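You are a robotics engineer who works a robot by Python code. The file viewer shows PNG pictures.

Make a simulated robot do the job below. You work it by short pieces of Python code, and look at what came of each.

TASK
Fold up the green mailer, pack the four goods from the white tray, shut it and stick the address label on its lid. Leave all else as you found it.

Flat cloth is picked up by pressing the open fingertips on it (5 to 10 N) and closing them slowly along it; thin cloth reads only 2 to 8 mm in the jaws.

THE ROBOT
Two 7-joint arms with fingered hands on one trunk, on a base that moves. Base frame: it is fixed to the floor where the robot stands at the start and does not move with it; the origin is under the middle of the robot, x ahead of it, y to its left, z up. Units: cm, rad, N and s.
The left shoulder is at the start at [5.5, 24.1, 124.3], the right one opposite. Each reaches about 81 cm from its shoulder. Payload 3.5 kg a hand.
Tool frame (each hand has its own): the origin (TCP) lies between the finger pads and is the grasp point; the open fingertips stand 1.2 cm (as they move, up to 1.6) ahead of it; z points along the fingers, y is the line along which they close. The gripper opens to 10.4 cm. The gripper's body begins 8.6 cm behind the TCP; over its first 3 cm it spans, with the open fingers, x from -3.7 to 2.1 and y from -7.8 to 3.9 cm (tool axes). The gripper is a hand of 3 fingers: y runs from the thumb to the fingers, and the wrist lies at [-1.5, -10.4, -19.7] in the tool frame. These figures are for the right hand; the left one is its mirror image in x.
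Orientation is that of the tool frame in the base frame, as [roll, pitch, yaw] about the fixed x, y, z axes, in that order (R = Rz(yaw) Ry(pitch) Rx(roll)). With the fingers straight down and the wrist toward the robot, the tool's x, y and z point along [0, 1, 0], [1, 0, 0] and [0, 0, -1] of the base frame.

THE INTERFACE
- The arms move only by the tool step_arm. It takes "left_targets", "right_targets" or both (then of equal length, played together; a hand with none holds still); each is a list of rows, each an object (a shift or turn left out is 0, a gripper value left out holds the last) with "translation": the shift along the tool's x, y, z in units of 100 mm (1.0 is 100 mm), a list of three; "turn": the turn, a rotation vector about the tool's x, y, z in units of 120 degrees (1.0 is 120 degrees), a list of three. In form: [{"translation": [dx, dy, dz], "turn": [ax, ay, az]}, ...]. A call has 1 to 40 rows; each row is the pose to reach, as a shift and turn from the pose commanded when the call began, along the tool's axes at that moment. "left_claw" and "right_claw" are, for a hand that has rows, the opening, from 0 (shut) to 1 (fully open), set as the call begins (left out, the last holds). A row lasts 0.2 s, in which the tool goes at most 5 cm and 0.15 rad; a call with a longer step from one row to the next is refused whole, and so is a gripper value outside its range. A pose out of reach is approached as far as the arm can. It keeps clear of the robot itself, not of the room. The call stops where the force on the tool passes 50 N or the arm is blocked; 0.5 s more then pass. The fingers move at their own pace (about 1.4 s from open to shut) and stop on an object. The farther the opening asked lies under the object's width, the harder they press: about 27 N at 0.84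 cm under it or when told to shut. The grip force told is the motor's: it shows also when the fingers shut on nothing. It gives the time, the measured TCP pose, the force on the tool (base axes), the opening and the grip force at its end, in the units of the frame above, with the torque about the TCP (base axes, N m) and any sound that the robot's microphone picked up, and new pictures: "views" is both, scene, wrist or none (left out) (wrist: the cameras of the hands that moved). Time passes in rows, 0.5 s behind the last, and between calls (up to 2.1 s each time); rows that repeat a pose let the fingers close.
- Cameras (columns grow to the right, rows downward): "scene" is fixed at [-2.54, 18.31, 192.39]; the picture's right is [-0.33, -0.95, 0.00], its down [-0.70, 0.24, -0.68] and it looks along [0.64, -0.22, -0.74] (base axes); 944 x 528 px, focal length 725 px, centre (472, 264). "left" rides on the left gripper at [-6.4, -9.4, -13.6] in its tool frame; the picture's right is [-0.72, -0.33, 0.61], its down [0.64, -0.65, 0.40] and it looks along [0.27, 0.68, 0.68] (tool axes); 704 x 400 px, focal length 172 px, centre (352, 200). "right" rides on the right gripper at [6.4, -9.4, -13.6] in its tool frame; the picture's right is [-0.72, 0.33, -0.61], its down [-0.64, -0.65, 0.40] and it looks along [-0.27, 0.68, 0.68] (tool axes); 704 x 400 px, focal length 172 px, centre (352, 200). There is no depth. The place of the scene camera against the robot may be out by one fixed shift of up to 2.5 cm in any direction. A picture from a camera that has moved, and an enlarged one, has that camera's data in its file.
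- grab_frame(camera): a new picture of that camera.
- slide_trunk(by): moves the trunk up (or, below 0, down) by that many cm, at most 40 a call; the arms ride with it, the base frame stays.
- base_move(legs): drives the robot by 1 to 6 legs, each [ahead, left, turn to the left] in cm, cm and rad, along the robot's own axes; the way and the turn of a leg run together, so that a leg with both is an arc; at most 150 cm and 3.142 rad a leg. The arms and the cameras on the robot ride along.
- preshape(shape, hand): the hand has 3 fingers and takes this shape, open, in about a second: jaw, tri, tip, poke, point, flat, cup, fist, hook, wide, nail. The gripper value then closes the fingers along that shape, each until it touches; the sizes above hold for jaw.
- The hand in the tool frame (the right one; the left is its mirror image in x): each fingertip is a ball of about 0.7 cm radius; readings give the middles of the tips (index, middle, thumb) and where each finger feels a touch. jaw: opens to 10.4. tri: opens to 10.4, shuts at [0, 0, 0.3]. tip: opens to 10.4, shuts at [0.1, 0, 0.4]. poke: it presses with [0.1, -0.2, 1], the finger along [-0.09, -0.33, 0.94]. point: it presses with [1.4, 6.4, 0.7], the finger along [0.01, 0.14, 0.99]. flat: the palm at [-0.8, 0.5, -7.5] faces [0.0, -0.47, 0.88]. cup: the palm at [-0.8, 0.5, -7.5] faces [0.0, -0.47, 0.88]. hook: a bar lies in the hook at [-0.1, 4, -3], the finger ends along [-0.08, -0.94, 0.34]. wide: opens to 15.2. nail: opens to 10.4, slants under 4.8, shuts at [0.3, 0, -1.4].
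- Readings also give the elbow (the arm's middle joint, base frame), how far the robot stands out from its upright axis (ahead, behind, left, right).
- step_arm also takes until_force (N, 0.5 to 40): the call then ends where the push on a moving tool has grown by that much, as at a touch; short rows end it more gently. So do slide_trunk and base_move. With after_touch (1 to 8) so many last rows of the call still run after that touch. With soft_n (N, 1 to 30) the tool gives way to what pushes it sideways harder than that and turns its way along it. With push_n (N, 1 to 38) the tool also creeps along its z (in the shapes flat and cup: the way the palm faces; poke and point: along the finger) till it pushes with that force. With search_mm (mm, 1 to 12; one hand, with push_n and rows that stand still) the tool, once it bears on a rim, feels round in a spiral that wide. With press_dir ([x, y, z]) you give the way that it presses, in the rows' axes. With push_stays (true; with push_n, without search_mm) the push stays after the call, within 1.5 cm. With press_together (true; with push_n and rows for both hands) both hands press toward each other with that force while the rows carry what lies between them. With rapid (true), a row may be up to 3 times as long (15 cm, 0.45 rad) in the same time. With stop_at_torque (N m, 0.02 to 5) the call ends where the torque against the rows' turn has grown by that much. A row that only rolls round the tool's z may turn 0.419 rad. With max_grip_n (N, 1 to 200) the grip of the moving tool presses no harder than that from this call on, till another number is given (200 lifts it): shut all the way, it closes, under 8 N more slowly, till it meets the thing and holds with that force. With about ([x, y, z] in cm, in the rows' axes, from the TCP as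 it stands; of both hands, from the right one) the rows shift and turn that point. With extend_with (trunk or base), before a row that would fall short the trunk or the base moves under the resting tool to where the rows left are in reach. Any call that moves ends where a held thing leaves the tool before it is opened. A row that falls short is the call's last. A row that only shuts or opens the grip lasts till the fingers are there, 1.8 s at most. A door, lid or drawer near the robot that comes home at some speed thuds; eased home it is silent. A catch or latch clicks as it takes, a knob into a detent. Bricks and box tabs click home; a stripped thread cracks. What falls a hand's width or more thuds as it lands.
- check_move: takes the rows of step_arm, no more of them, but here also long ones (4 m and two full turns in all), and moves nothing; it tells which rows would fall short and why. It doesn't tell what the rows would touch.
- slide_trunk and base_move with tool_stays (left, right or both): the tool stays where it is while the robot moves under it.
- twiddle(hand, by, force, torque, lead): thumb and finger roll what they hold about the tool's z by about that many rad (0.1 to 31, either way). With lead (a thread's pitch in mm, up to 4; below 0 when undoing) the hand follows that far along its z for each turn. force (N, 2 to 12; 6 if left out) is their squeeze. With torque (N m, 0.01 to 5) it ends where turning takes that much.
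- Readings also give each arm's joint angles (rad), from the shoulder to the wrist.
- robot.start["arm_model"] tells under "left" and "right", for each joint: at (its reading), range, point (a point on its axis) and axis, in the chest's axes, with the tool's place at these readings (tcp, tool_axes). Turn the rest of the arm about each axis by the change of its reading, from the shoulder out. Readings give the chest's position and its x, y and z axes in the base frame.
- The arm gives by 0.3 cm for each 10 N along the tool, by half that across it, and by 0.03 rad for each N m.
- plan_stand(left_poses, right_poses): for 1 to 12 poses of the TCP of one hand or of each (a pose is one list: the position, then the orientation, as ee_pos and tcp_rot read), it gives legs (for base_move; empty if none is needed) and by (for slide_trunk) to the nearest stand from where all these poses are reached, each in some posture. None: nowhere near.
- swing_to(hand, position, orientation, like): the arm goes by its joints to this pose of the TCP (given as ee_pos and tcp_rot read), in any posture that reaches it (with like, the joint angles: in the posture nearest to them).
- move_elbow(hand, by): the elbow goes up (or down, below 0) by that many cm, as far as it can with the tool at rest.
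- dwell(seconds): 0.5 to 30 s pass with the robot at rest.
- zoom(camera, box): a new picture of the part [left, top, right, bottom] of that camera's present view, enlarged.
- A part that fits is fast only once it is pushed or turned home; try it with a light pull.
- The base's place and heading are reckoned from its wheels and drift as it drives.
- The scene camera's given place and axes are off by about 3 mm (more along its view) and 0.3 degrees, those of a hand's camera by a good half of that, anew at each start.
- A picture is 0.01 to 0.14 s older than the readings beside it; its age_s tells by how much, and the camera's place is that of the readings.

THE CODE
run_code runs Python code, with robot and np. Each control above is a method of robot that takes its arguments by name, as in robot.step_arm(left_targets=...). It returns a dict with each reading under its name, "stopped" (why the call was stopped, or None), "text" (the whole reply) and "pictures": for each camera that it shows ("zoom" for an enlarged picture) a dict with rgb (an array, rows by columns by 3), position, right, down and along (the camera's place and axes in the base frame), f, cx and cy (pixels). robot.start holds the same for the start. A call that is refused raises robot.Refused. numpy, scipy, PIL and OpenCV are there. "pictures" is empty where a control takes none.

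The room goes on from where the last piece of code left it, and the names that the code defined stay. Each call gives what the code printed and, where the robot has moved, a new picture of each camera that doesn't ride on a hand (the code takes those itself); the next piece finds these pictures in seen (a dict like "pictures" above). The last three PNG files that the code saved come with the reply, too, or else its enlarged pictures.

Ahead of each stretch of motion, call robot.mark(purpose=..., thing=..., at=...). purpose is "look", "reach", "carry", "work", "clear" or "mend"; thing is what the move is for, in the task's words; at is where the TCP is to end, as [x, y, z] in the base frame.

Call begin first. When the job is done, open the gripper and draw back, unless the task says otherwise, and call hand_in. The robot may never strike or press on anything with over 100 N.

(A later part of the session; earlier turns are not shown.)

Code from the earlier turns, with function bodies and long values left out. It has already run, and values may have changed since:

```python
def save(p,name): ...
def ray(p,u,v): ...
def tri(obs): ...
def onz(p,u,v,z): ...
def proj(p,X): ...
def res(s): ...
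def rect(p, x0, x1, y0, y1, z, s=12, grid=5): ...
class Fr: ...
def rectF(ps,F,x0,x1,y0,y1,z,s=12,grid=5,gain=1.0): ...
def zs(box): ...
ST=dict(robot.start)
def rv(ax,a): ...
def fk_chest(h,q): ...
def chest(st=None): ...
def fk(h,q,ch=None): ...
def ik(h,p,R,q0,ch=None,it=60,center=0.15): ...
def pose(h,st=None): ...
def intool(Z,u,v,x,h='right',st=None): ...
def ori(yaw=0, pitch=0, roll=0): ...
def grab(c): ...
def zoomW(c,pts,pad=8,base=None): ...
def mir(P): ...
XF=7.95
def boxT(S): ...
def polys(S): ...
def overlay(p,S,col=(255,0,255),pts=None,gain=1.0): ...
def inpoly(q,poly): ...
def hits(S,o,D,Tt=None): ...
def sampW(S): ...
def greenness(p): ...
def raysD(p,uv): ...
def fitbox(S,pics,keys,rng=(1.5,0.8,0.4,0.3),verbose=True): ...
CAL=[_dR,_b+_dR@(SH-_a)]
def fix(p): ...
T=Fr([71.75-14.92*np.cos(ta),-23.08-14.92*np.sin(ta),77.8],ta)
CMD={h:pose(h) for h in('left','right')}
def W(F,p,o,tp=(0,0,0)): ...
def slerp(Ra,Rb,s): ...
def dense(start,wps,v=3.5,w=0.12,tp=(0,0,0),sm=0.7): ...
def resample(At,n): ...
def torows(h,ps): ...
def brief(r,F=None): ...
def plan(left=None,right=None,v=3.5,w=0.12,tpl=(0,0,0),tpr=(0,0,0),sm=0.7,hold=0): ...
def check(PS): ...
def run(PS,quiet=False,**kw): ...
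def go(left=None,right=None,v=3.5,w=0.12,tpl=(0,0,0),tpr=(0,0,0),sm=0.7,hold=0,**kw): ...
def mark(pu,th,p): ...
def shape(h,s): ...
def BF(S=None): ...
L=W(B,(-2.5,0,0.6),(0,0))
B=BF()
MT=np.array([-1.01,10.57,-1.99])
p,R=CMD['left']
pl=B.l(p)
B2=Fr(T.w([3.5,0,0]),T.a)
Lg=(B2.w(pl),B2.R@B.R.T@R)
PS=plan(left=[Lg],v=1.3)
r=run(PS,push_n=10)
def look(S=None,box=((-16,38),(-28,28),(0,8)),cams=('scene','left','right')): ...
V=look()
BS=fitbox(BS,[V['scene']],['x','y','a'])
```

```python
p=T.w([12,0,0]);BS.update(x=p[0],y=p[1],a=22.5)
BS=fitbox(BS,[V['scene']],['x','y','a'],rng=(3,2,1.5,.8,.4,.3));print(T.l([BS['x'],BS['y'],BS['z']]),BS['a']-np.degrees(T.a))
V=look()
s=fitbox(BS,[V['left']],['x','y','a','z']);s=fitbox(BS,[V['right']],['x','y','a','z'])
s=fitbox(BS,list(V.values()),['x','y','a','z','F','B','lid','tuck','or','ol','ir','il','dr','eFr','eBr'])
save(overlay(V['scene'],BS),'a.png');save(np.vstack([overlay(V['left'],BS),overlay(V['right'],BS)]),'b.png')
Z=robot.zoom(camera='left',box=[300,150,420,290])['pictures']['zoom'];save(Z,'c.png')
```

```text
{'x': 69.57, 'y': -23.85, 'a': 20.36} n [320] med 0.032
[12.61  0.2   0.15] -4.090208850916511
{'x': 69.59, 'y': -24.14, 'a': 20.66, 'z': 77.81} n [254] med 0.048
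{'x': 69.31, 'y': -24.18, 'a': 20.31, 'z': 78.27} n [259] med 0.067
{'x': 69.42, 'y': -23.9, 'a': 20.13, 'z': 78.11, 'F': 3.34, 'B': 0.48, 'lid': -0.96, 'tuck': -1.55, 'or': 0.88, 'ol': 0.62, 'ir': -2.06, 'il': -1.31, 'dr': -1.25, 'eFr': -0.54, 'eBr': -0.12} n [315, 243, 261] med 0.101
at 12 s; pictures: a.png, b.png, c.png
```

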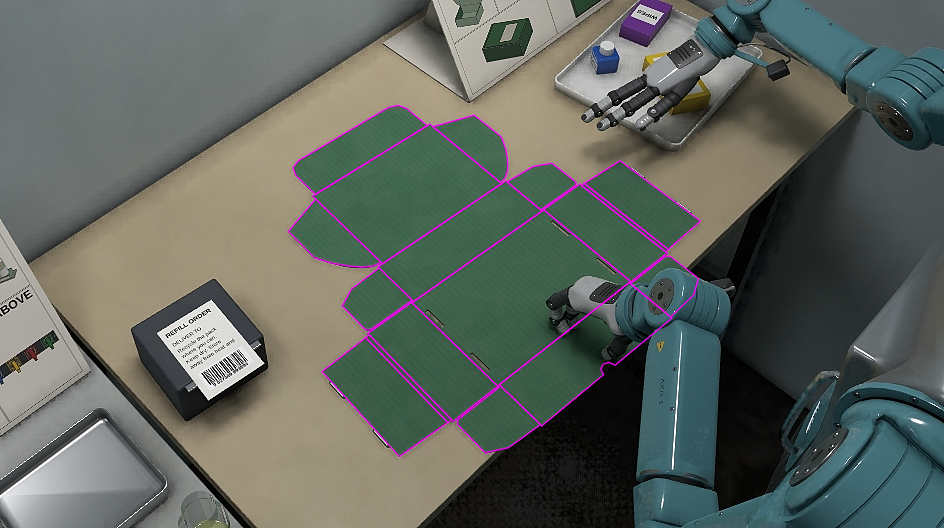

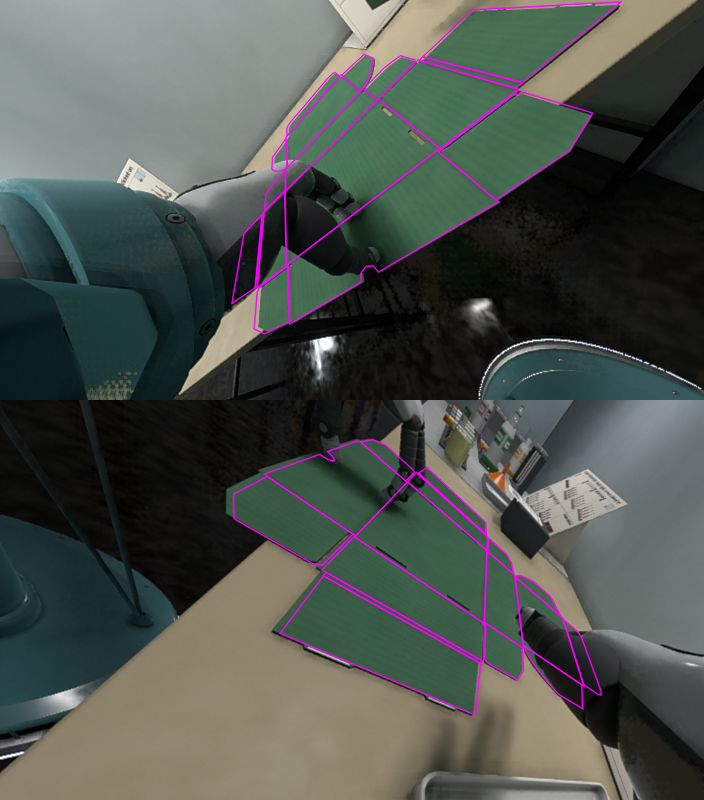

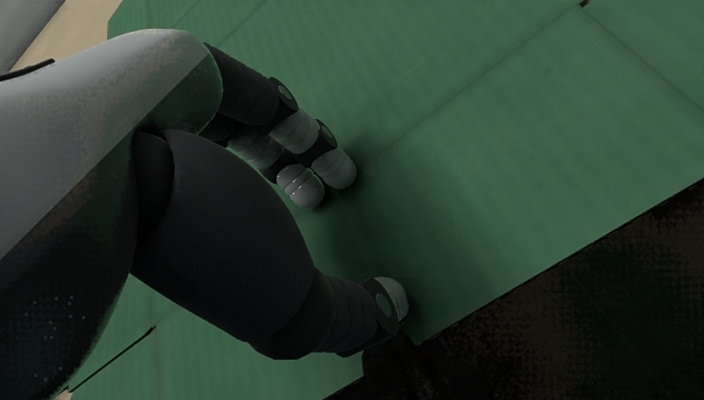

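```python
B=BF()
p,R=CMD['left']
Lw=[(p+[0,0,2.0],R),W(B,(0.5,2,3.2),(-75,0)),W(B,(1.5,2,1.9),(-80,0))]
Rw=[W(B,(-8,-17,8),(60,15),MT),W(B,(-17.5,-11,3.5),(60,20),MT),W(B,(-17.3,-10,-2.0),(60,20),MT,),W(B,(-13.3,-7,-2.2),(60,20),MT)+(2.0,)]
PS=plan(left=Lw,right=Rw,tpr=MT,w=0.11)
check(PS)
mark('reach','green mailer',Rw[-1][0])
r=run(PS,left_claw=0.0)
r=run({'left':[CMD['left']]*5},push_n=12,push_stays=True)
V=look(box=((-16,16),(-20,20),(0,8)))
save(overlay(V['scene'],BS),'a.png');save(np.vstack([overlay(V['left'],BS),overlay(V['right'],BS)]),'b.png')
```

```text
check: every row is in reach
left fingertips at the last pose, as now bent (base frame): [[71.2, -24.5, 79.2], [72.8, -23.9, 79.2], [68.8, -19.3, 79.4]]
right fingertips at the last pose, as now bent (base frame): [[57.5, -36.0, 75.7], [59.7, -35.2, 75.9], [53.9, -39.9, 76.8]]
t 13.4 stopped: stopped in row 3 (left hand): the held thing left the tool; the commanded pose is now the measured one
left tcp [1.06 0.16 2.06] err [0. 0. 0.] rot 0.000 F [ 0.21  0.46 -0.5 ] open 3.27 grip 10.9 q [0.344, 0.079, -0.937, 1.754, -0.265, -1.438, 0.918]
   tips [[3.02, -0.51, 1.72], [3.41, 1.3, 1.73], [-0.68, 0.03, 1.83]]
right tcp [ 15.65 -31.89   4.61] err [0. 0. 0.] rot 0.000 F [ 0.36 -0.17 -0.1 ] open 0.0 grip 0.0 q [0.723, 0.468, -0.066, 0.869, 1.234, -1.386, -1.459]
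   tips [[18.5, -23.36, 8.56], [20.9, -23.26, 8.44], [14.08, -25.92, 10.25]]
  > left joints allow a turn about the tool's z of: [3.142, -0.349]
  > right joints allow a turn about the tool's z of: [3.491, -0.349]
  > stopped in row 3 (left hand): the held thing left the tool; the commanded pose is now the measured one
t 15.0 stopped: None
left tcp [ 0.87 -0.12  1.45] err [-0.07  0.01  0.35] rot 0.000 F [-4.63  0.46 11.7 ] open 0.0 grip 24.2 q [0.339, 0.075, -0.935, 1.735, -0.262, -1.419, 0.922]
   tips [[1.05, -0.75, 1.08], [1.18, 1.05, 1.05], [-0.32, 0.01, 0.97]]
right tcp [ 15.35 -31.96   4.76] err [-0.3  -0.07  0.15] rot 0.002 F [-0.01  0.22  0.5 ] open 0.0 grip 0.1 q [0.721, 0.468, -0.066, 0.871, 1.234, -1.386, -1.459]
   tips [[18.12, -23.52, 8.39], [20.61, -23.34, 8.59], [13.78, -25.98, 10.39]]
  > left_mean force: [-2.71, -0.86, 10.49]
  > left_still pressing with: 12
  > left_touch: [-, -, [-0.17, -1.78, 1.31]]
  > right_mean force: [-0.15, 0.08, 0.16]
  > left joints allow a turn about the tool's z of: [2.967, -0.349]
at 15 s; pictures: scene, a.png, b.png
```

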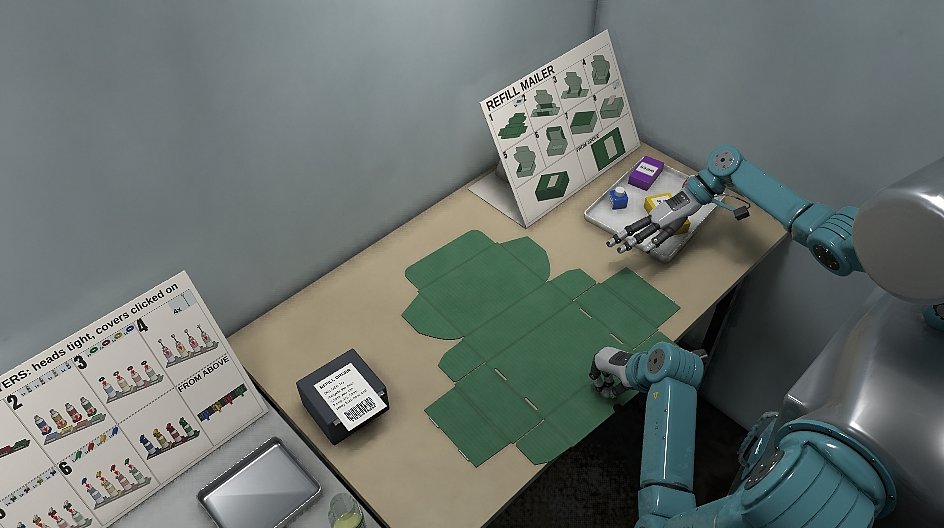

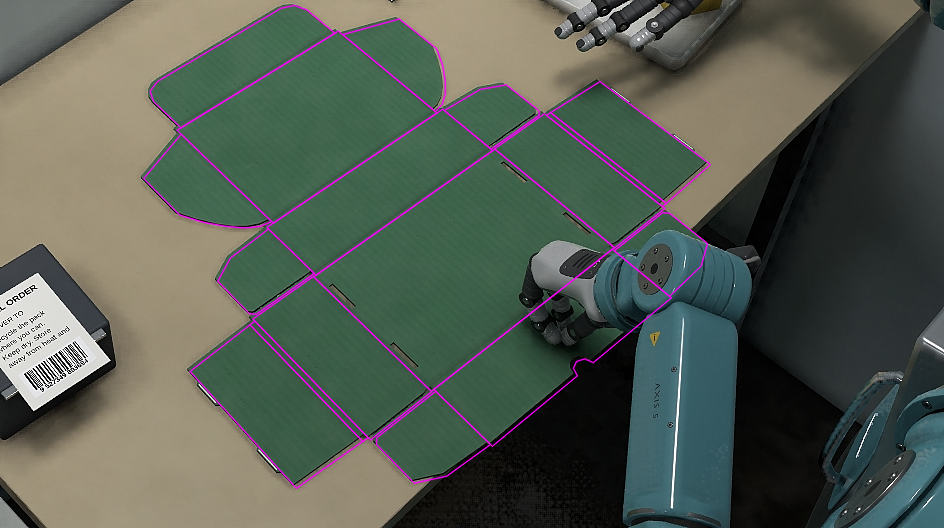

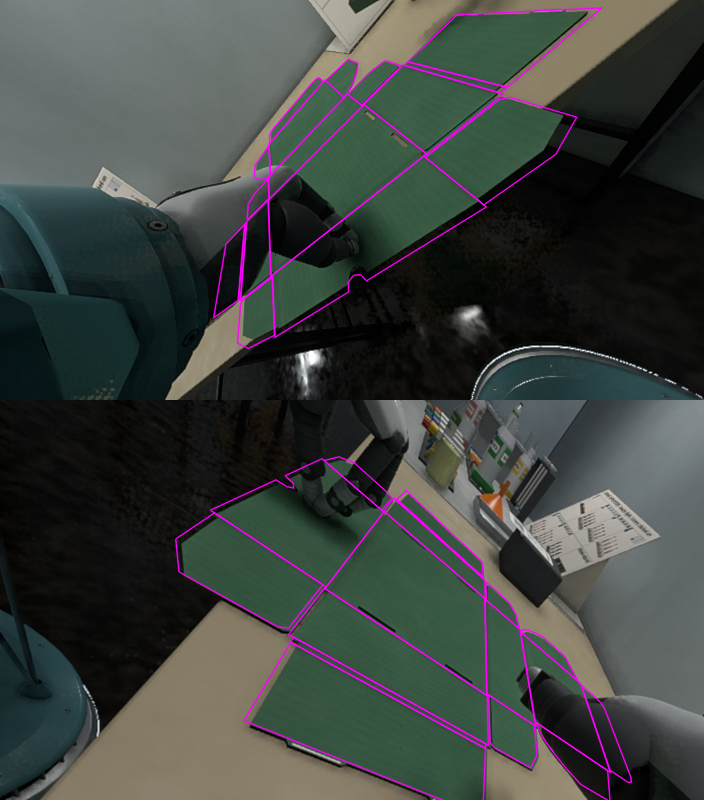

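```python
V=look()
for pp in (['scene'],['left'],['right'],['scene','left','right']):
    s=fitbox(BS,[V[c] for c in pp],['x','y','a','z','tilt','F','B','lid'])
save(overlay(V['scene'],s),'a.png');save(np.vstack([overlay(V['left'],s),overlay(V['right'],s)]),'b.png')
Z=zoomW('right',B.w([[x,y,z] for x in(-16,16) for y in(-28,-10) for z in (0,2)]));save(Z,'c.png')
```

```text
{'x': 70.03, 'y': -23.56, 'a': 20.43, 'z': 78.3, 'tilt': -0.6, 'F': -2.56, 'B': 1.17, 'lid': -0.75} n [321] med 0.023
{'x': 70.31, 'y': -23.81, 'a': 20.7, 'z': 77.88, 'tilt': 0.27, 'F': -2.81, 'B': -0.22, 'lid': -0.04} n [259] med 0.029
{'x': 69.91, 'y': -23.76, 'a': 20.16, 'z': 78.01, 'tilt': 0.13, 'F': 3.2, 'B': 0.12, 'lid': -0.23} n [261] med 0.027
{'x': 70.18, 'y': -23.67, 'a': 20.46, 'z': 78.03, 'tilt': -0.27, 'F': -2.65, 'B': 0.37, 'lid': -0.18} n [319, 254, 222] med 0.057
at 15 s; pictures: a.png, b.png, c.png
```

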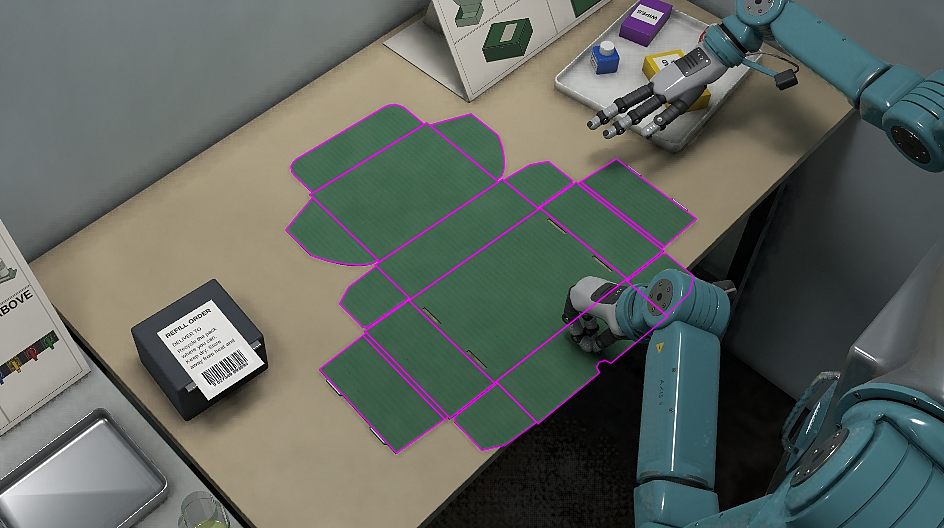

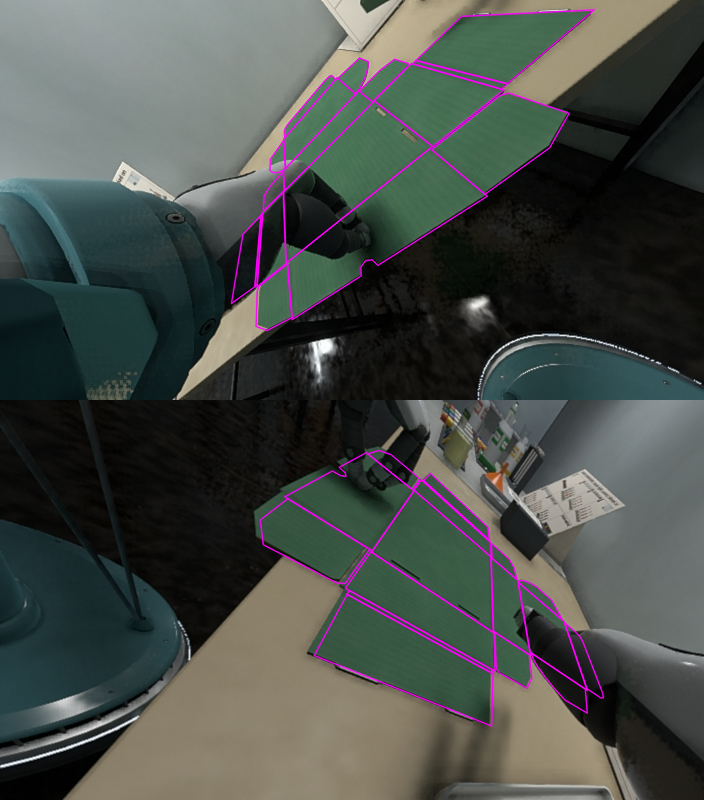

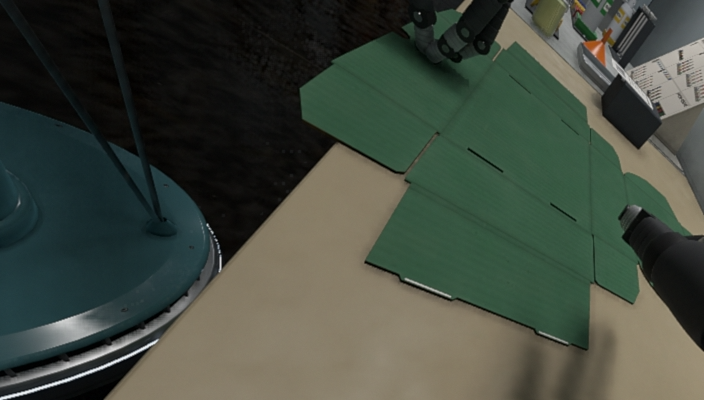

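```python
class Stop(Exception): pass
def must(r):
    if r['stopped']: raise Stop(r['stopped'])
    return r
def show(S=None,box=((-16,38),(-28,28),(0,8)),ov=True,g=1.2):
    global V
    S=S or BS;V=look(S,box);f=(lambda p:overlay(p,S,gain=g)) if ov else (lambda p:np.clip(p['rgb']*g,0,255).astype(np.uint8))
    save(f(V['scene']),'a.png');save(np.vstack([f(V['left']),f(V['right'])]),'b.png')
BS.update(x=70.05,y=-23.65,a=20.43,z=78.2);B=BF()
p,R=CMD['left']
Lw=[(p+[0,0,2.2],R),W(B,(0.5,2,3.2),(-75,0)),W(B,(1.5,2,1.9),(-80,0))]
Rw=[W(B,(-8,-18,8),(60,15),MT),W(B,(-17.5,-13,3.5),(60,20),MT),W(B,(-17.5,-12,-2.0),(60,20),MT,),W(B,(-13.8,-9,-2.2),(60,20),MT)+(2.0,)]
PS=plan(left=Lw,right=Rw,tpr=MT,w=0.11)
mark('reach','green mailer',Rw[-1][0])
r=must(run(PS))
r=must(run({'left':[CMD['left']]*5},push_n=12,push_stays=True))
show(box=((-16,16),(-20,20),(0,8)))
```

```text
t 18.9 stopped: None
left tcp [14.9   2.18  1.76] err [ 0.13  0.11 -0.14] rot 0.008 F [0.51 0.65 0.1 ] open 0.0 grip 26.9 q [1.011, 0.051, -0.934, 0.675, 1.337, -1.059, -1.201]
   tips [[14.28, 2.03, 1.48], [16.03, 2.39, 1.56], [15.05, 2.66, 1.47]]
right tcp [ -7.38 -15.08  -7.58] err [-0.11 -0.15  0.11] rot 0.004 F [-0.42  0.52 -1.3 ] open 0.0 grip 0.1 q [-0.255, 0.225, -0.042, 1.66, 1.243, -0.864, -1.44]
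   tips [[-3.81, -7.74, -2.53], [-1.32, -8.07, -2.13], [-8.62, -9.78, -1.23]]
  > right_touch: [-, [-1.57, 8.73, -4.87], -]
  > left joints allow a turn about the tool's z of: [0.175, -2.443]
  > right joints allow a turn about the tool's z of: [0.524, -4.538]
t 20.2 stopped: None
left tcp [14.95  2.34  1.38] err [-0.05  0.03  0.34] rot 0.000 F [-3.17  2.21 11.2 ] open 0.0 grip 26.8 q [1.016, 0.031, -0.927, 0.628, 1.34, -1.051, -1.23]
   tips [[14.32, 2.19, 1.1], [16.07, 2.54, 1.18], [15.1, 2.82, 1.09]]
right tcp [ -7.42 -15.07  -7.57] err [-0.15 -0.15  0.12] rot 0.003 F [-0.16 -0.59 -0.1 ] open 0.0 grip 0.1 q [-0.255, 0.225, -0.04, 1.66, 1.244, -0.864, -1.442]
   tips [[-3.79, -7.74, -2.42], [-1.36, -8.07, -2.1], [-8.66, -9.79, -1.21]]
  > left_mean force: [-3.59, 1.05, 9.16]
  > left_still pressing with: 12
  > right_mean force: [0.17, 0.05, 0.15]
  > left joints allow a turn about the tool's z of: [0.0, -2.269]
at 20 s; pictures: scene, a.png, b.png
```

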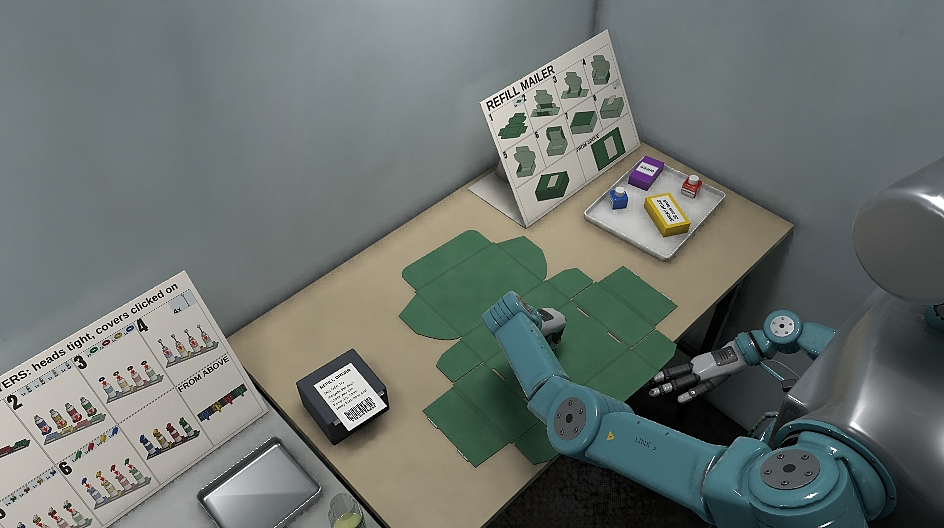

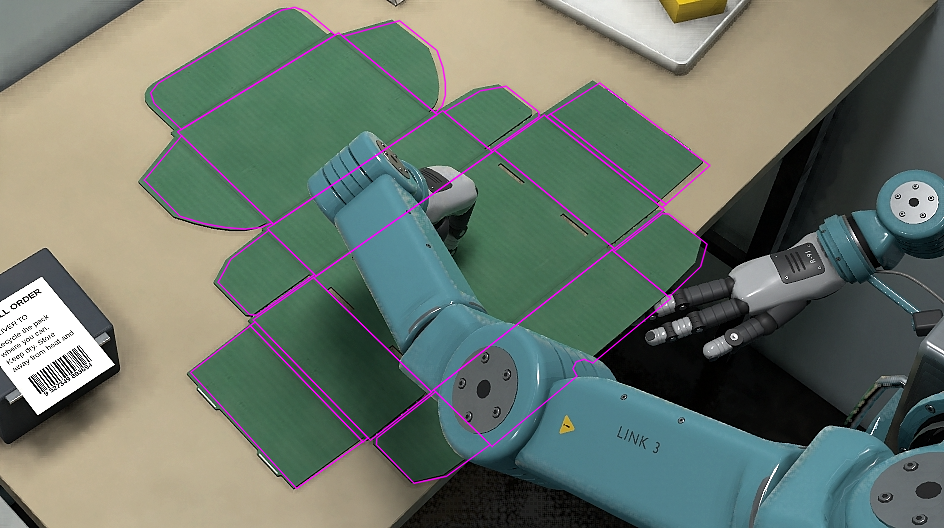

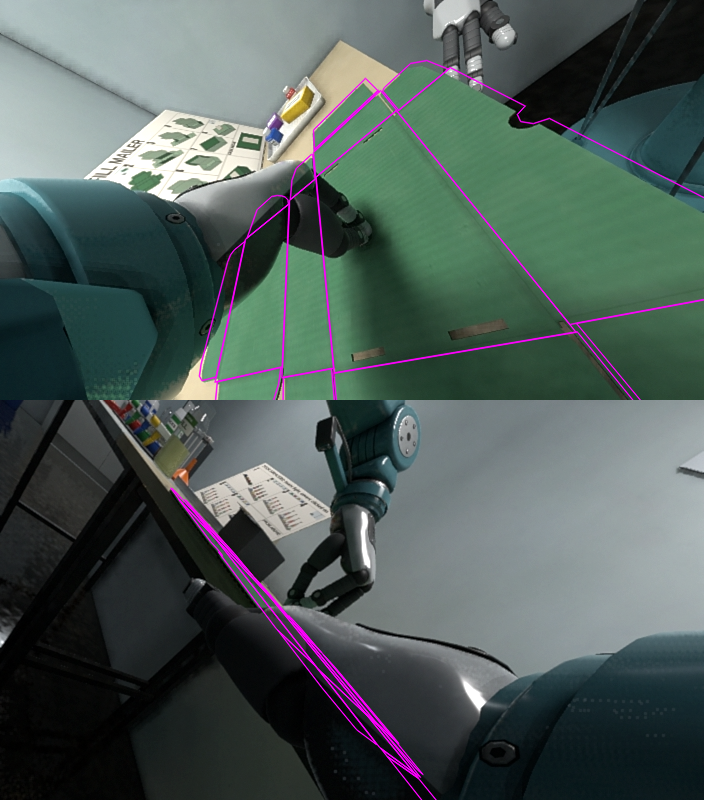

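```python
BS=fitbox(BS,[V['scene']],['x','y','a']);B=BF()
print(T.l([BS['x'],BS['y'],BS['z']]),BS['a']-np.degrees(T.a))
p,R=CMD['right'];tip=B.l(p+R@MT);print(tip)
def arcF(th,r=5.0,d=0.85,y=-8.0):
    t=np.radians(th);return np.array([-XF-r*np.cos(t)-d*np.sin(t),y,0.15+r*np.sin(t)-d*np.cos(t)])
Rw=[W(B,(tip[0]+0.1,tip[1],0.6),(60,20),MT)]+[W(B,arcF(t),(60,20),MT) for t in range(25,121,10)]+[W(B,arcF(120),(60,20),MT)]
mark('work','front wall of the mailer',Rw[-1][0])
r=must(go(right=Rw,tpr=MT,v=1.3,hold=3))
BS['F']=120
show(box=((-16,16),(-20,20),(0,8)))
```

```text
{'x': 70.38, 'y': -23.28, 'a': 21.06} n [318] med 0.029
[13.59  0.38  0.13] -3.385237315574372
[-14.34  -9.07  -2.2 ]
t 23.6 stopped: None
left tcp [15.15  2.1   1.26] err [ 0.15 -0.2   0.22] rot 0.008 F [ 3.06  0.69 10.8 ] open 0.0 grip 26.9 q [1.019, 0.023, -0.922, 0.609, 1.344, -1.044, -1.246]
   tips [[14.6, 2.04, 0.92], [16.33, 2.2, 1.14], [15.41, 2.41, 1.2]]
right tcp [  0.74 -14.36  -0.38] err [-0.26  0.04  0.2 ] rot 0.010 F [-3.96 -0.73  0.2 ] open 0.0 grip 0.1 q [-0.028, 0.274, -0.077, 1.733, 1.122, -1.004, -1.134]
   tips [[4.16, -7.09, 4.81], [6.73, -7.07, 5.51], [-0.63, -9.1, 5.97]]
  > left_mean force: [2.77, 2.12, 12.39]
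  > left_still pressing with: 12
  > right_mean force: [-3.1, -2.6, -0.62]
  > right_touch: [-, [-1.5, 11.58, -2.15], -]
  > right joints allow a turn about the tool's z of: [0.524, -4.363]
at 24 s; pictures: scene, a.png, b.png
```

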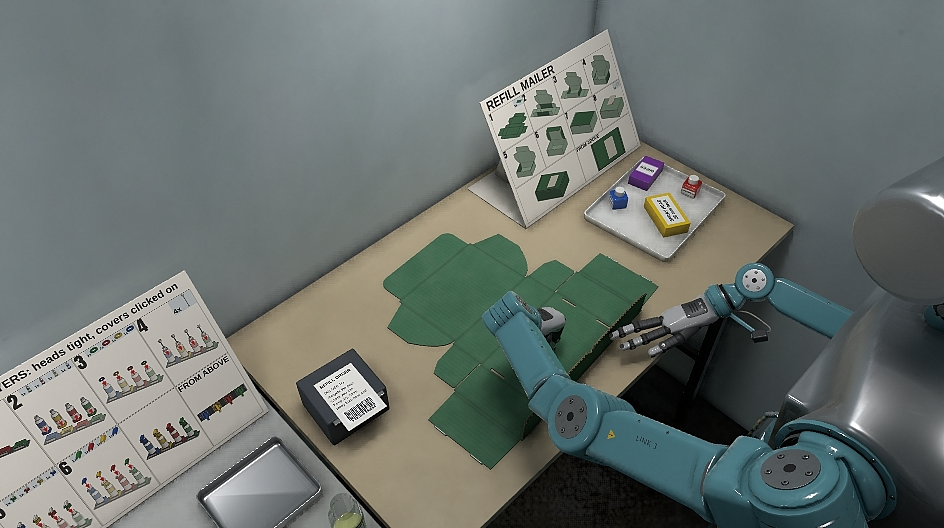

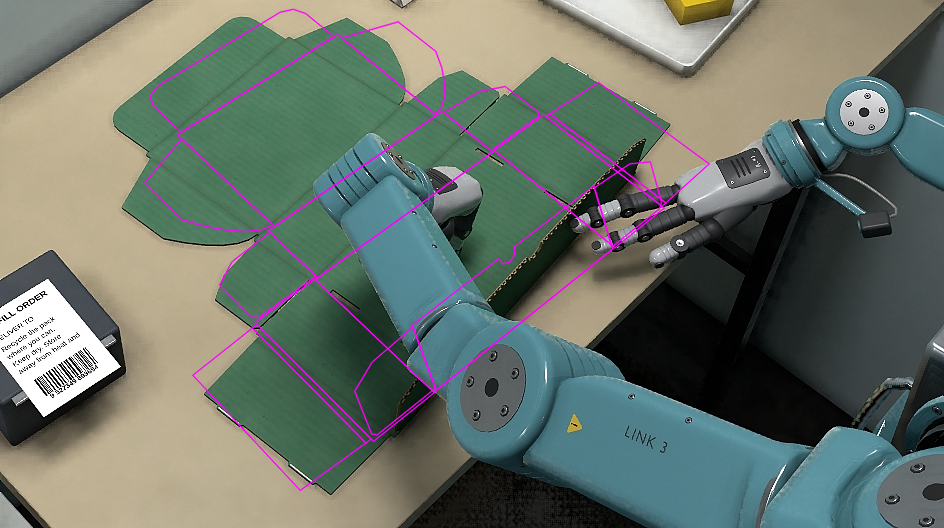

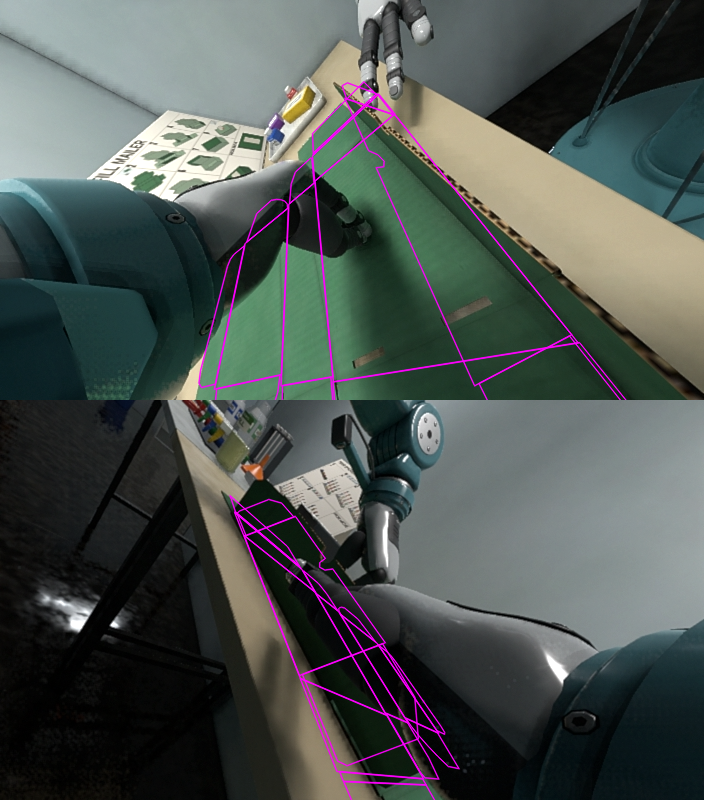

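```python
s=dict(BS);s.update(a=31.5,F=90,x=71.2,y=-23.3)
s=fitbox(s,[V['scene']],['x','y','a'],rng=(3,2,1.5,.8,.4))
s=fitbox(s,[V['scene'],V['left']],['F'],rng=(2,1.5,.8,.4))
s=fitbox(s,[V['scene']],['x','y','a','F','tilt'])
BS=s;B=BF();print(T.l([BS['x'],BS['y'],BS['z']]),BS['a']-np.degrees(T.a))
def tips(h,F=None):
    p,R=pose(h);return (F or B).l(np.array(ST[h+'_fingertips'])@R.T+p)
print(tips('left'),tips('right'))
show(box=((-16,16),(-20,20),(0,8)))
```

```text
{'x': 72.26, 'y': -22.96, 'a': 29.42} n [346] med 0.034
{'F': 89.15} n [346, 130] med 0.043
{'x': 72.25, 'y': -22.96, 'a': 29.44, 'F': 77.6, 'tilt': 0.06} n [356] med 0.035
[15.42 -0.1   0.13] 4.9940756288907515
[[-0.64  2.21  0.92]
 [ 1.1   2.22  1.14]
 [ 0.2   2.51  1.2 ]] [[-11.83  -5.98   4.81]
 [ -9.26  -6.19   5.51]
 [-16.78  -7.57   5.97]]
at 24 s; pictures: a.png, b.png
```

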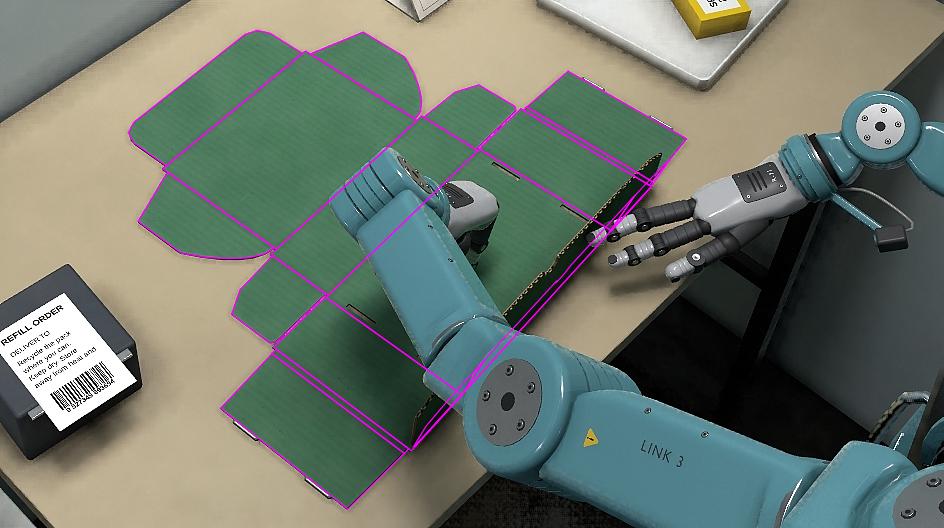

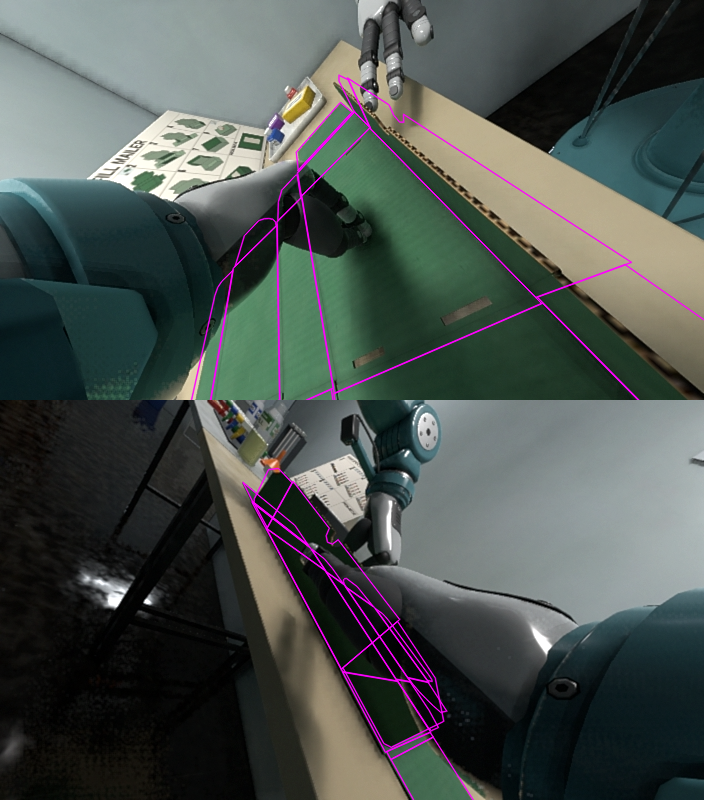

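```python
BS.update(F=89,tilt=0)
Rw=[W(B,(-12.0,-5,4.8),(55,20),MT),W(B,(-13.6,1.5,3.6),(50,20),MT)]
mark('work','front wall of the mailer',Rw[-1][0])
r=must(go(right=Rw,tpr=MT,v=2.0))
show(box=((-16,16),(-20,20),(0,8)))
print(tips('right'))
```

```text
t 25.6 stopped: None
left tcp [15.15  2.1   1.26] err [ 0.15 -0.2   0.22] rot 0.008 F [ 2.68  1.31 11.9 ] open 0.0 grip 27.2 q [1.019, 0.026, -0.923, 0.618, 1.344, -1.045, -1.241]
   tips [[14.6, 2.04, 0.92], [16.33, 2.2, 1.14], [15.41, 2.41, 1.2]]
right tcp [-4.52 -6.8  -1.67] err [-0.13 -0.01  0.22] rot 0.006 F [0.42 0.69 0.1 ] open 0.0 grip 0.0 q [-0.173, 0.199, -0.255, 1.859, 0.88, -0.824, -0.976]
   tips [[-0.82, 0.37, 3.48], [1.73, 0.18, 3.75], [-5.68, -1.47, 4.67]]
  > left_still pressing with: 12
  > right joints allow a turn about the tool's z of: [0.349, -4.712]
[[-16.15   1.89   3.48]
 [-13.62   1.48   3.75]
 [-21.14   0.47   4.67]]
at 26 s; pictures: scene, a.png, b.png
```

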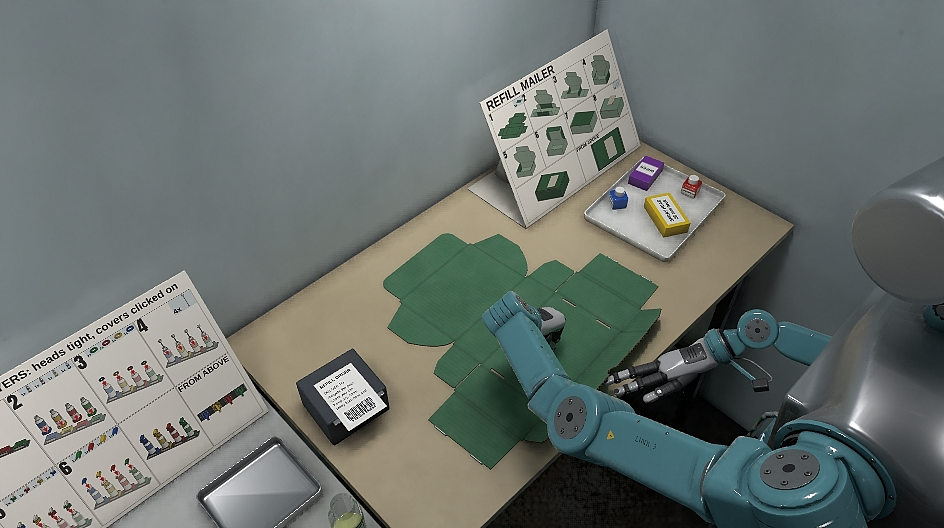

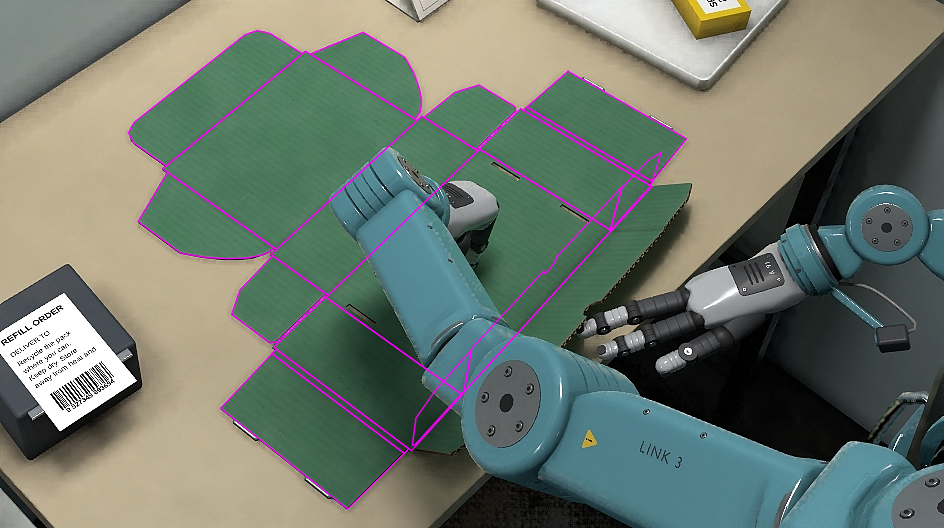

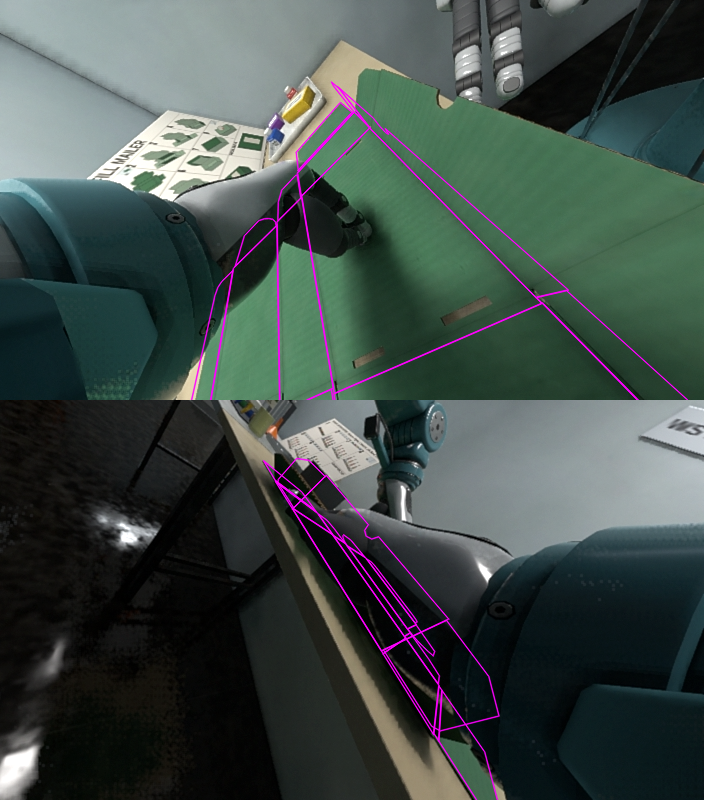

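```python
s=dict(BS);s['F']=48
s=fitbox(s,[V['scene']],['F'],rng=(1.5,.8,.4));s=fitbox(s,[V['left']],['F'],rng=(1.5,.8,.4))
BS['F']=s['F']
save(overlay(V['scene'],BS),'a.png');save(overlay(V['left'],BS),'b.png')
save(zoomW('scene',B.w([[x,y,z] for x in(-18,-8) for y in(-20,5) for z in (0,6)])),'c.png')
print(ST['text'])
```

```text
{'F': 44.84} n [324] med 0.031
{'F': 46.79} n [134] med 0.172
t: 25.6
left_ee_pos: [71.09, -21.07, 79.33]
left_tcp_rot: [3.141, -0.011, 0.538]
left_wrist_force: [1.9, 2.3, 11.9]
left_still pressing with: 12
left_ft_torque: [0.02, 0.08, -0.01]
left_opening: 0.0
left_grasp_force: 27.2
left_shape: jaw
left_fingertips: [[-0.56, 0.0, 0.33], [1.18, 0.03, 0.13], [0.29, -0.28, 0.06]]
left_joint angles: [1.019, 0.026, -0.923, 0.618, 1.344, -1.045, -1.241]
left_elbow: [40.22, -12.53, 107.47]
right_ee_pos: [56.87, -37.31, 76.4]
right_tcp_rot: [2.797, 0.003, 2.959]
right_wrist_force: [0.1, 0.8, 0.1]
right_ft_torque: [0.0, -0.01, 0.0]
right_opening: 0.0
right_grasp_force: 0.0
right_shape: flat
right_fingertips: [[1.06, 9.26, -2.15], [-1.14, 10.58, -1.96], [3.98, 5.63, -4.73]]
right_joint angles: [-0.173, 0.199, -0.255, 1.859, 0.88, -0.824, -0.976]
right_elbow: [34.55, -72.1, 94.78]
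right joints allow a turn about the tool's z of: [0.349, -4.712]
trunk travel left (down, up): [-33.9, 41.5]
robot x, y, heading: [22.07, -46.13, 0.437]
stands out: [60.0, 24.0, 30.7, 35.3]
chest position: [25.11, -44.18, 124.44]
chest axes: [[0.9016, 0.4213, -0.0978], [-0.4234, 0.906, -0.0001], [0.0885, 0.0414, 0.9952]]
at 26 s; pictures: a.png, b.png, c.png
```

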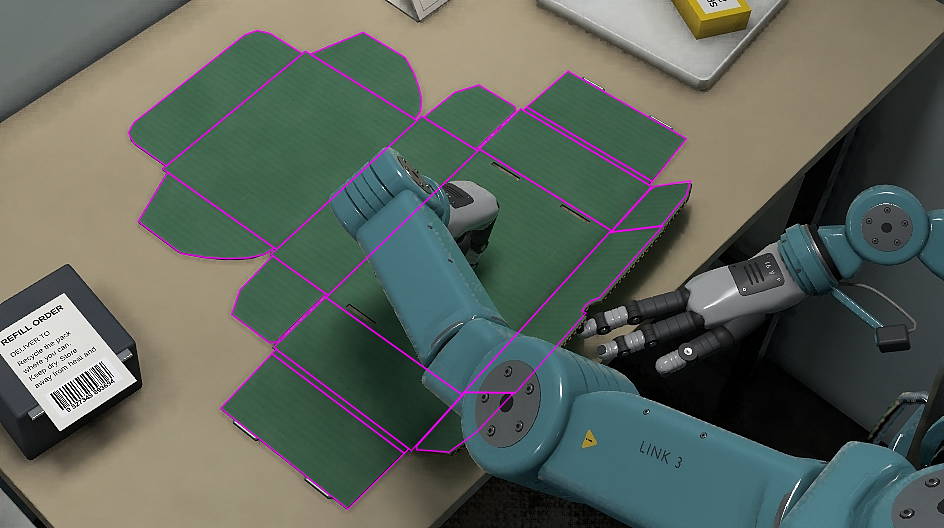

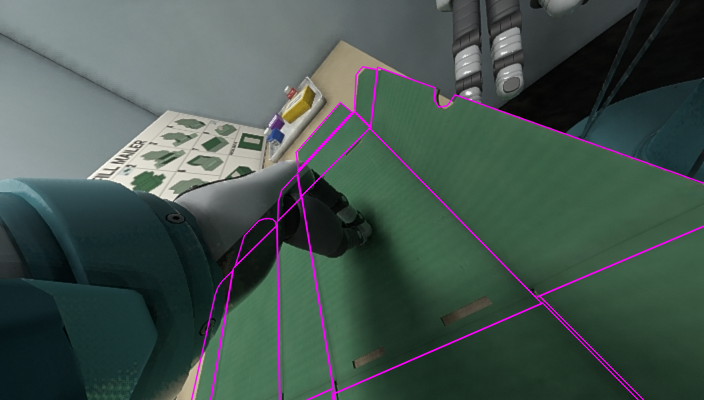

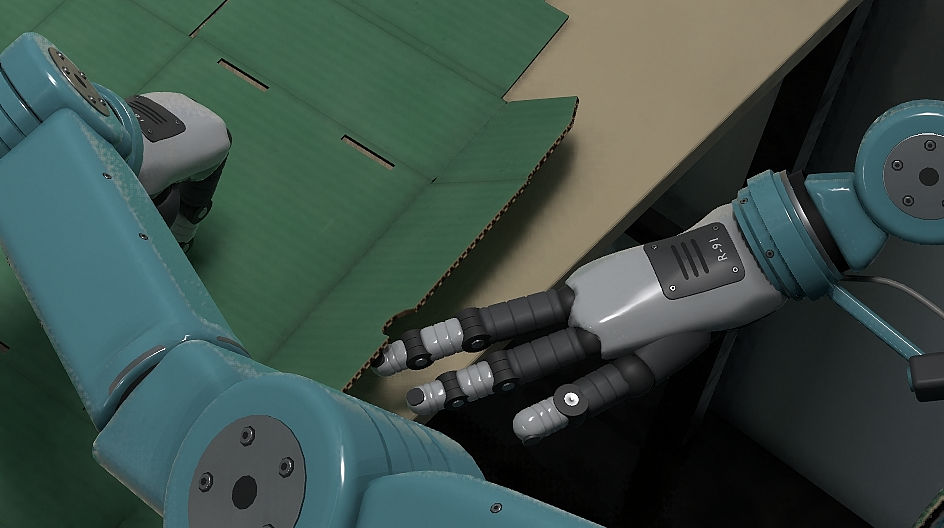

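```python
mark('work','front wall of the mailer',CMD['left'][0])
r=must(run({'left':[CMD['left']]*3},push_n=24,push_stays=True,quiet=True))
Rw=[W(B,arcF(t,5.4,0.85,2.2),(45,20-(t-45)*0.1),MT) for t in list(range(50,141,10))+[143]]
mark('work','front wall of the mailer',Rw[-1][0])
r=must(go(right=Rw,tpr=MT,v=1.3,hold=3))
V=look(box=((-16,16),(-20,20),(0,8)))
s=dict(BS);s['F']=135
s=fitbox(s,[V['scene']],['x','y','a'],rng=(1.5,.8,.4));s=fitbox(s,[V['scene'],V['left']],['F'],rng=(1.5,.8,.4));BS=s;B=BF()
print(tips('left'),tips('right'))
show(box=((-16,16),(-20,20),(0,8)))
```

```text
t 29.4 stopped: None
left tcp [15.18  2.08  1.25] err [-0.02  0.05  0.77] rot 0.002 F [-0.69  4.27 24.  ] open 0.0 grip 27.0 q [1.026, 0.01, -0.916, 0.579, 1.347, -1.044, -1.264]
   tips [[14.63, 2.02, 0.91], [16.36, 2.18, 1.13], [15.44, 2.39, 1.19]]
right tcp [ 3.52 -5.28  0.48] err [-0.34  0.04  0.23] rot 0.011 F [-1.35  0.17  1.8 ] open 0.0 grip 0.0 q [0.175, 0.213, -0.44, 1.735, 0.586, -0.953, -0.497]
   tips [[8.26, 2.29, 4.22], [11.05, 1.87, 5.35], [3.41, 0.87, 6.15]]
  > left_mean force: [-2.38, 3.3, 23.15]
  > left_still pressing with: 24
  > left_touch: [-, -, [0.04, -0.3, 0.5]]
  > right_mean force: [-3.0, -1.76, 1.25]
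  > right_touch: [-, [-1.75, 11.73, -2.54], -]
  > right joints allow a turn about the tool's z of: [0.349, -3.316]
{'x': 72.29, 'y': -22.96, 'a': 29.42} n [328] med 0.03
{'F': 133.88} n [328, 153] med 0.047
[[-0.65  2.2   0.91]
 [ 1.09  2.21  1.13]
 [ 0.19  2.5   1.19]] [[ -6.97   3.02   4.22]
 [ -4.22   2.37   5.35]
 [-11.92   2.02   6.15]]
at 29 s; pictures: scene, a.png, b.png
```

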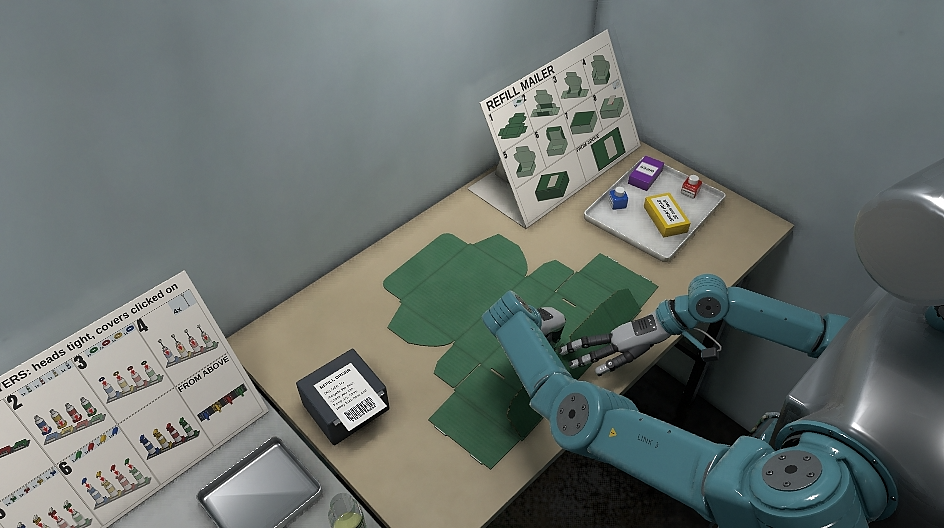

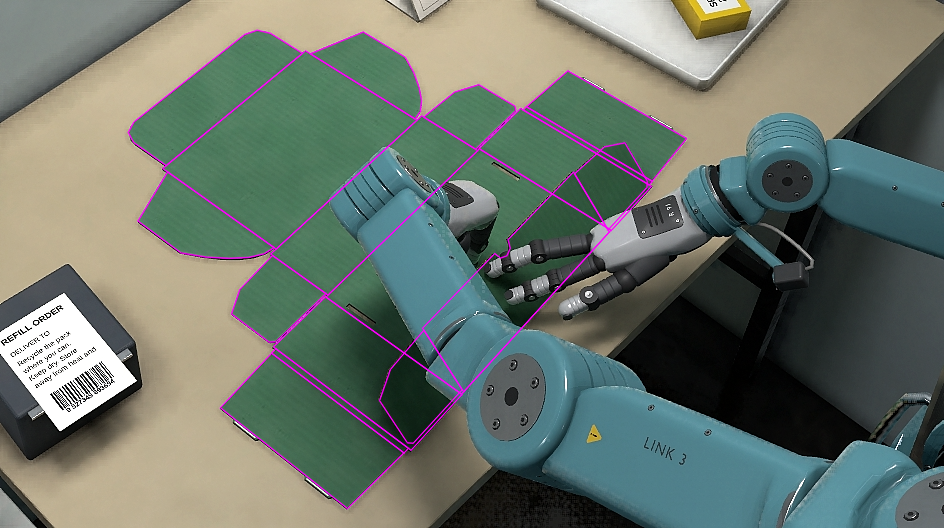

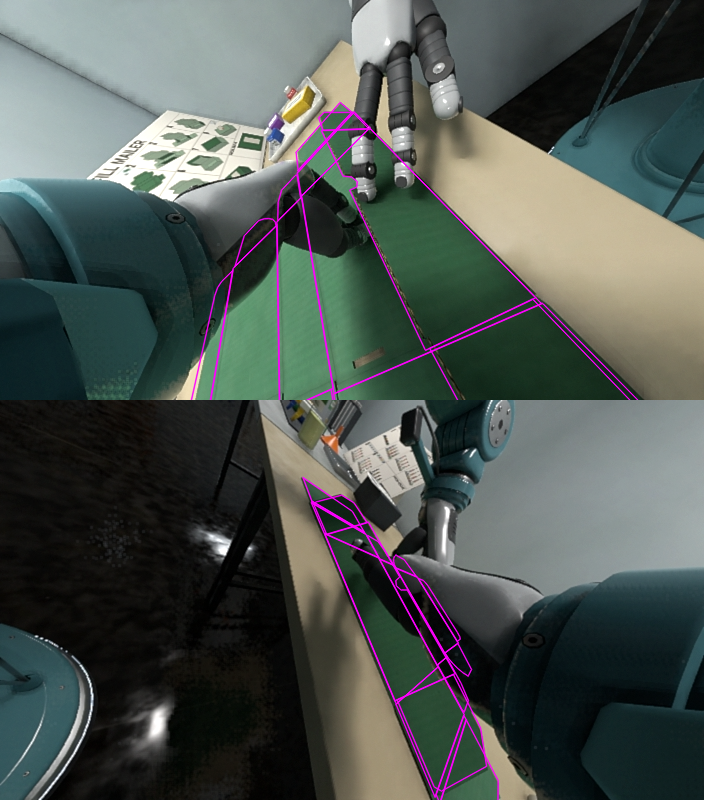

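```python
Rw=[W(B,arcF(120,5.4,0.85,2.2),(45,13),MT),W(B,arcF(90,5.4,0.85,1.5),(45,14),MT),W(B,(-12.8,0,5.4),(45,14),MT)]
mark('clear','front wall of the mailer',Rw[-1][0])
r=must(go(right=Rw,tpr=MT,v=2.2))
V=look(box=((-16,16),(-20,20),(0,8)))
best=None
for f0 in (70,80,90):
    s=dict(BS);s['F']=f0
    s=fitbox(s,[V['scene'],V['left'],V['right']],['F'],rng=(1.5,.8,.4))
BS['F']=s['F']
show(box=((-16,16),(-20,20),(0,8)))
```

```text
t 31.7 stopped: None
left tcp [15.18  2.08  1.25] err [-0.02  0.05  0.77] rot 0.003 F [-1.99  4.09 24.1 ] open 0.0 grip 26.6 q [1.026, 0.01, -0.916, 0.579, 1.347, -1.044, -1.262]
   tips [[14.63, 2.02, 0.91], [16.36, 2.18, 1.13], [15.44, 2.39, 1.19]]
right tcp [-4.52 -8.06  0.96] err [-0.17  0.    0.05] rot 0.006 F [-0.03 -0.31  1.5 ] open 0.0 grip 0.1 q [-0.115, 0.356, -0.4, 2.007, 0.613, -0.846, -0.497]
   tips [[0.17, -0.73, 5.24], [2.57, -1.1, 5.3], [-4.81, -2.16, 6.88]]
  > left_still pressing with: 24
  > left_touch: [-, -, [0.14, -0.32, 0.63]]
  > right joints allow a turn about the tool's z of: [0.524, -4.712]
{'F': 71.93} n [428, 129, 120] med 0.092
{'F': 71.94} n [428, 129, 120] med 0.092
{'F': 71.91} n [428, 129, 120] med 0.094
at 32 s; pictures: scene, a.png, b.png
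```

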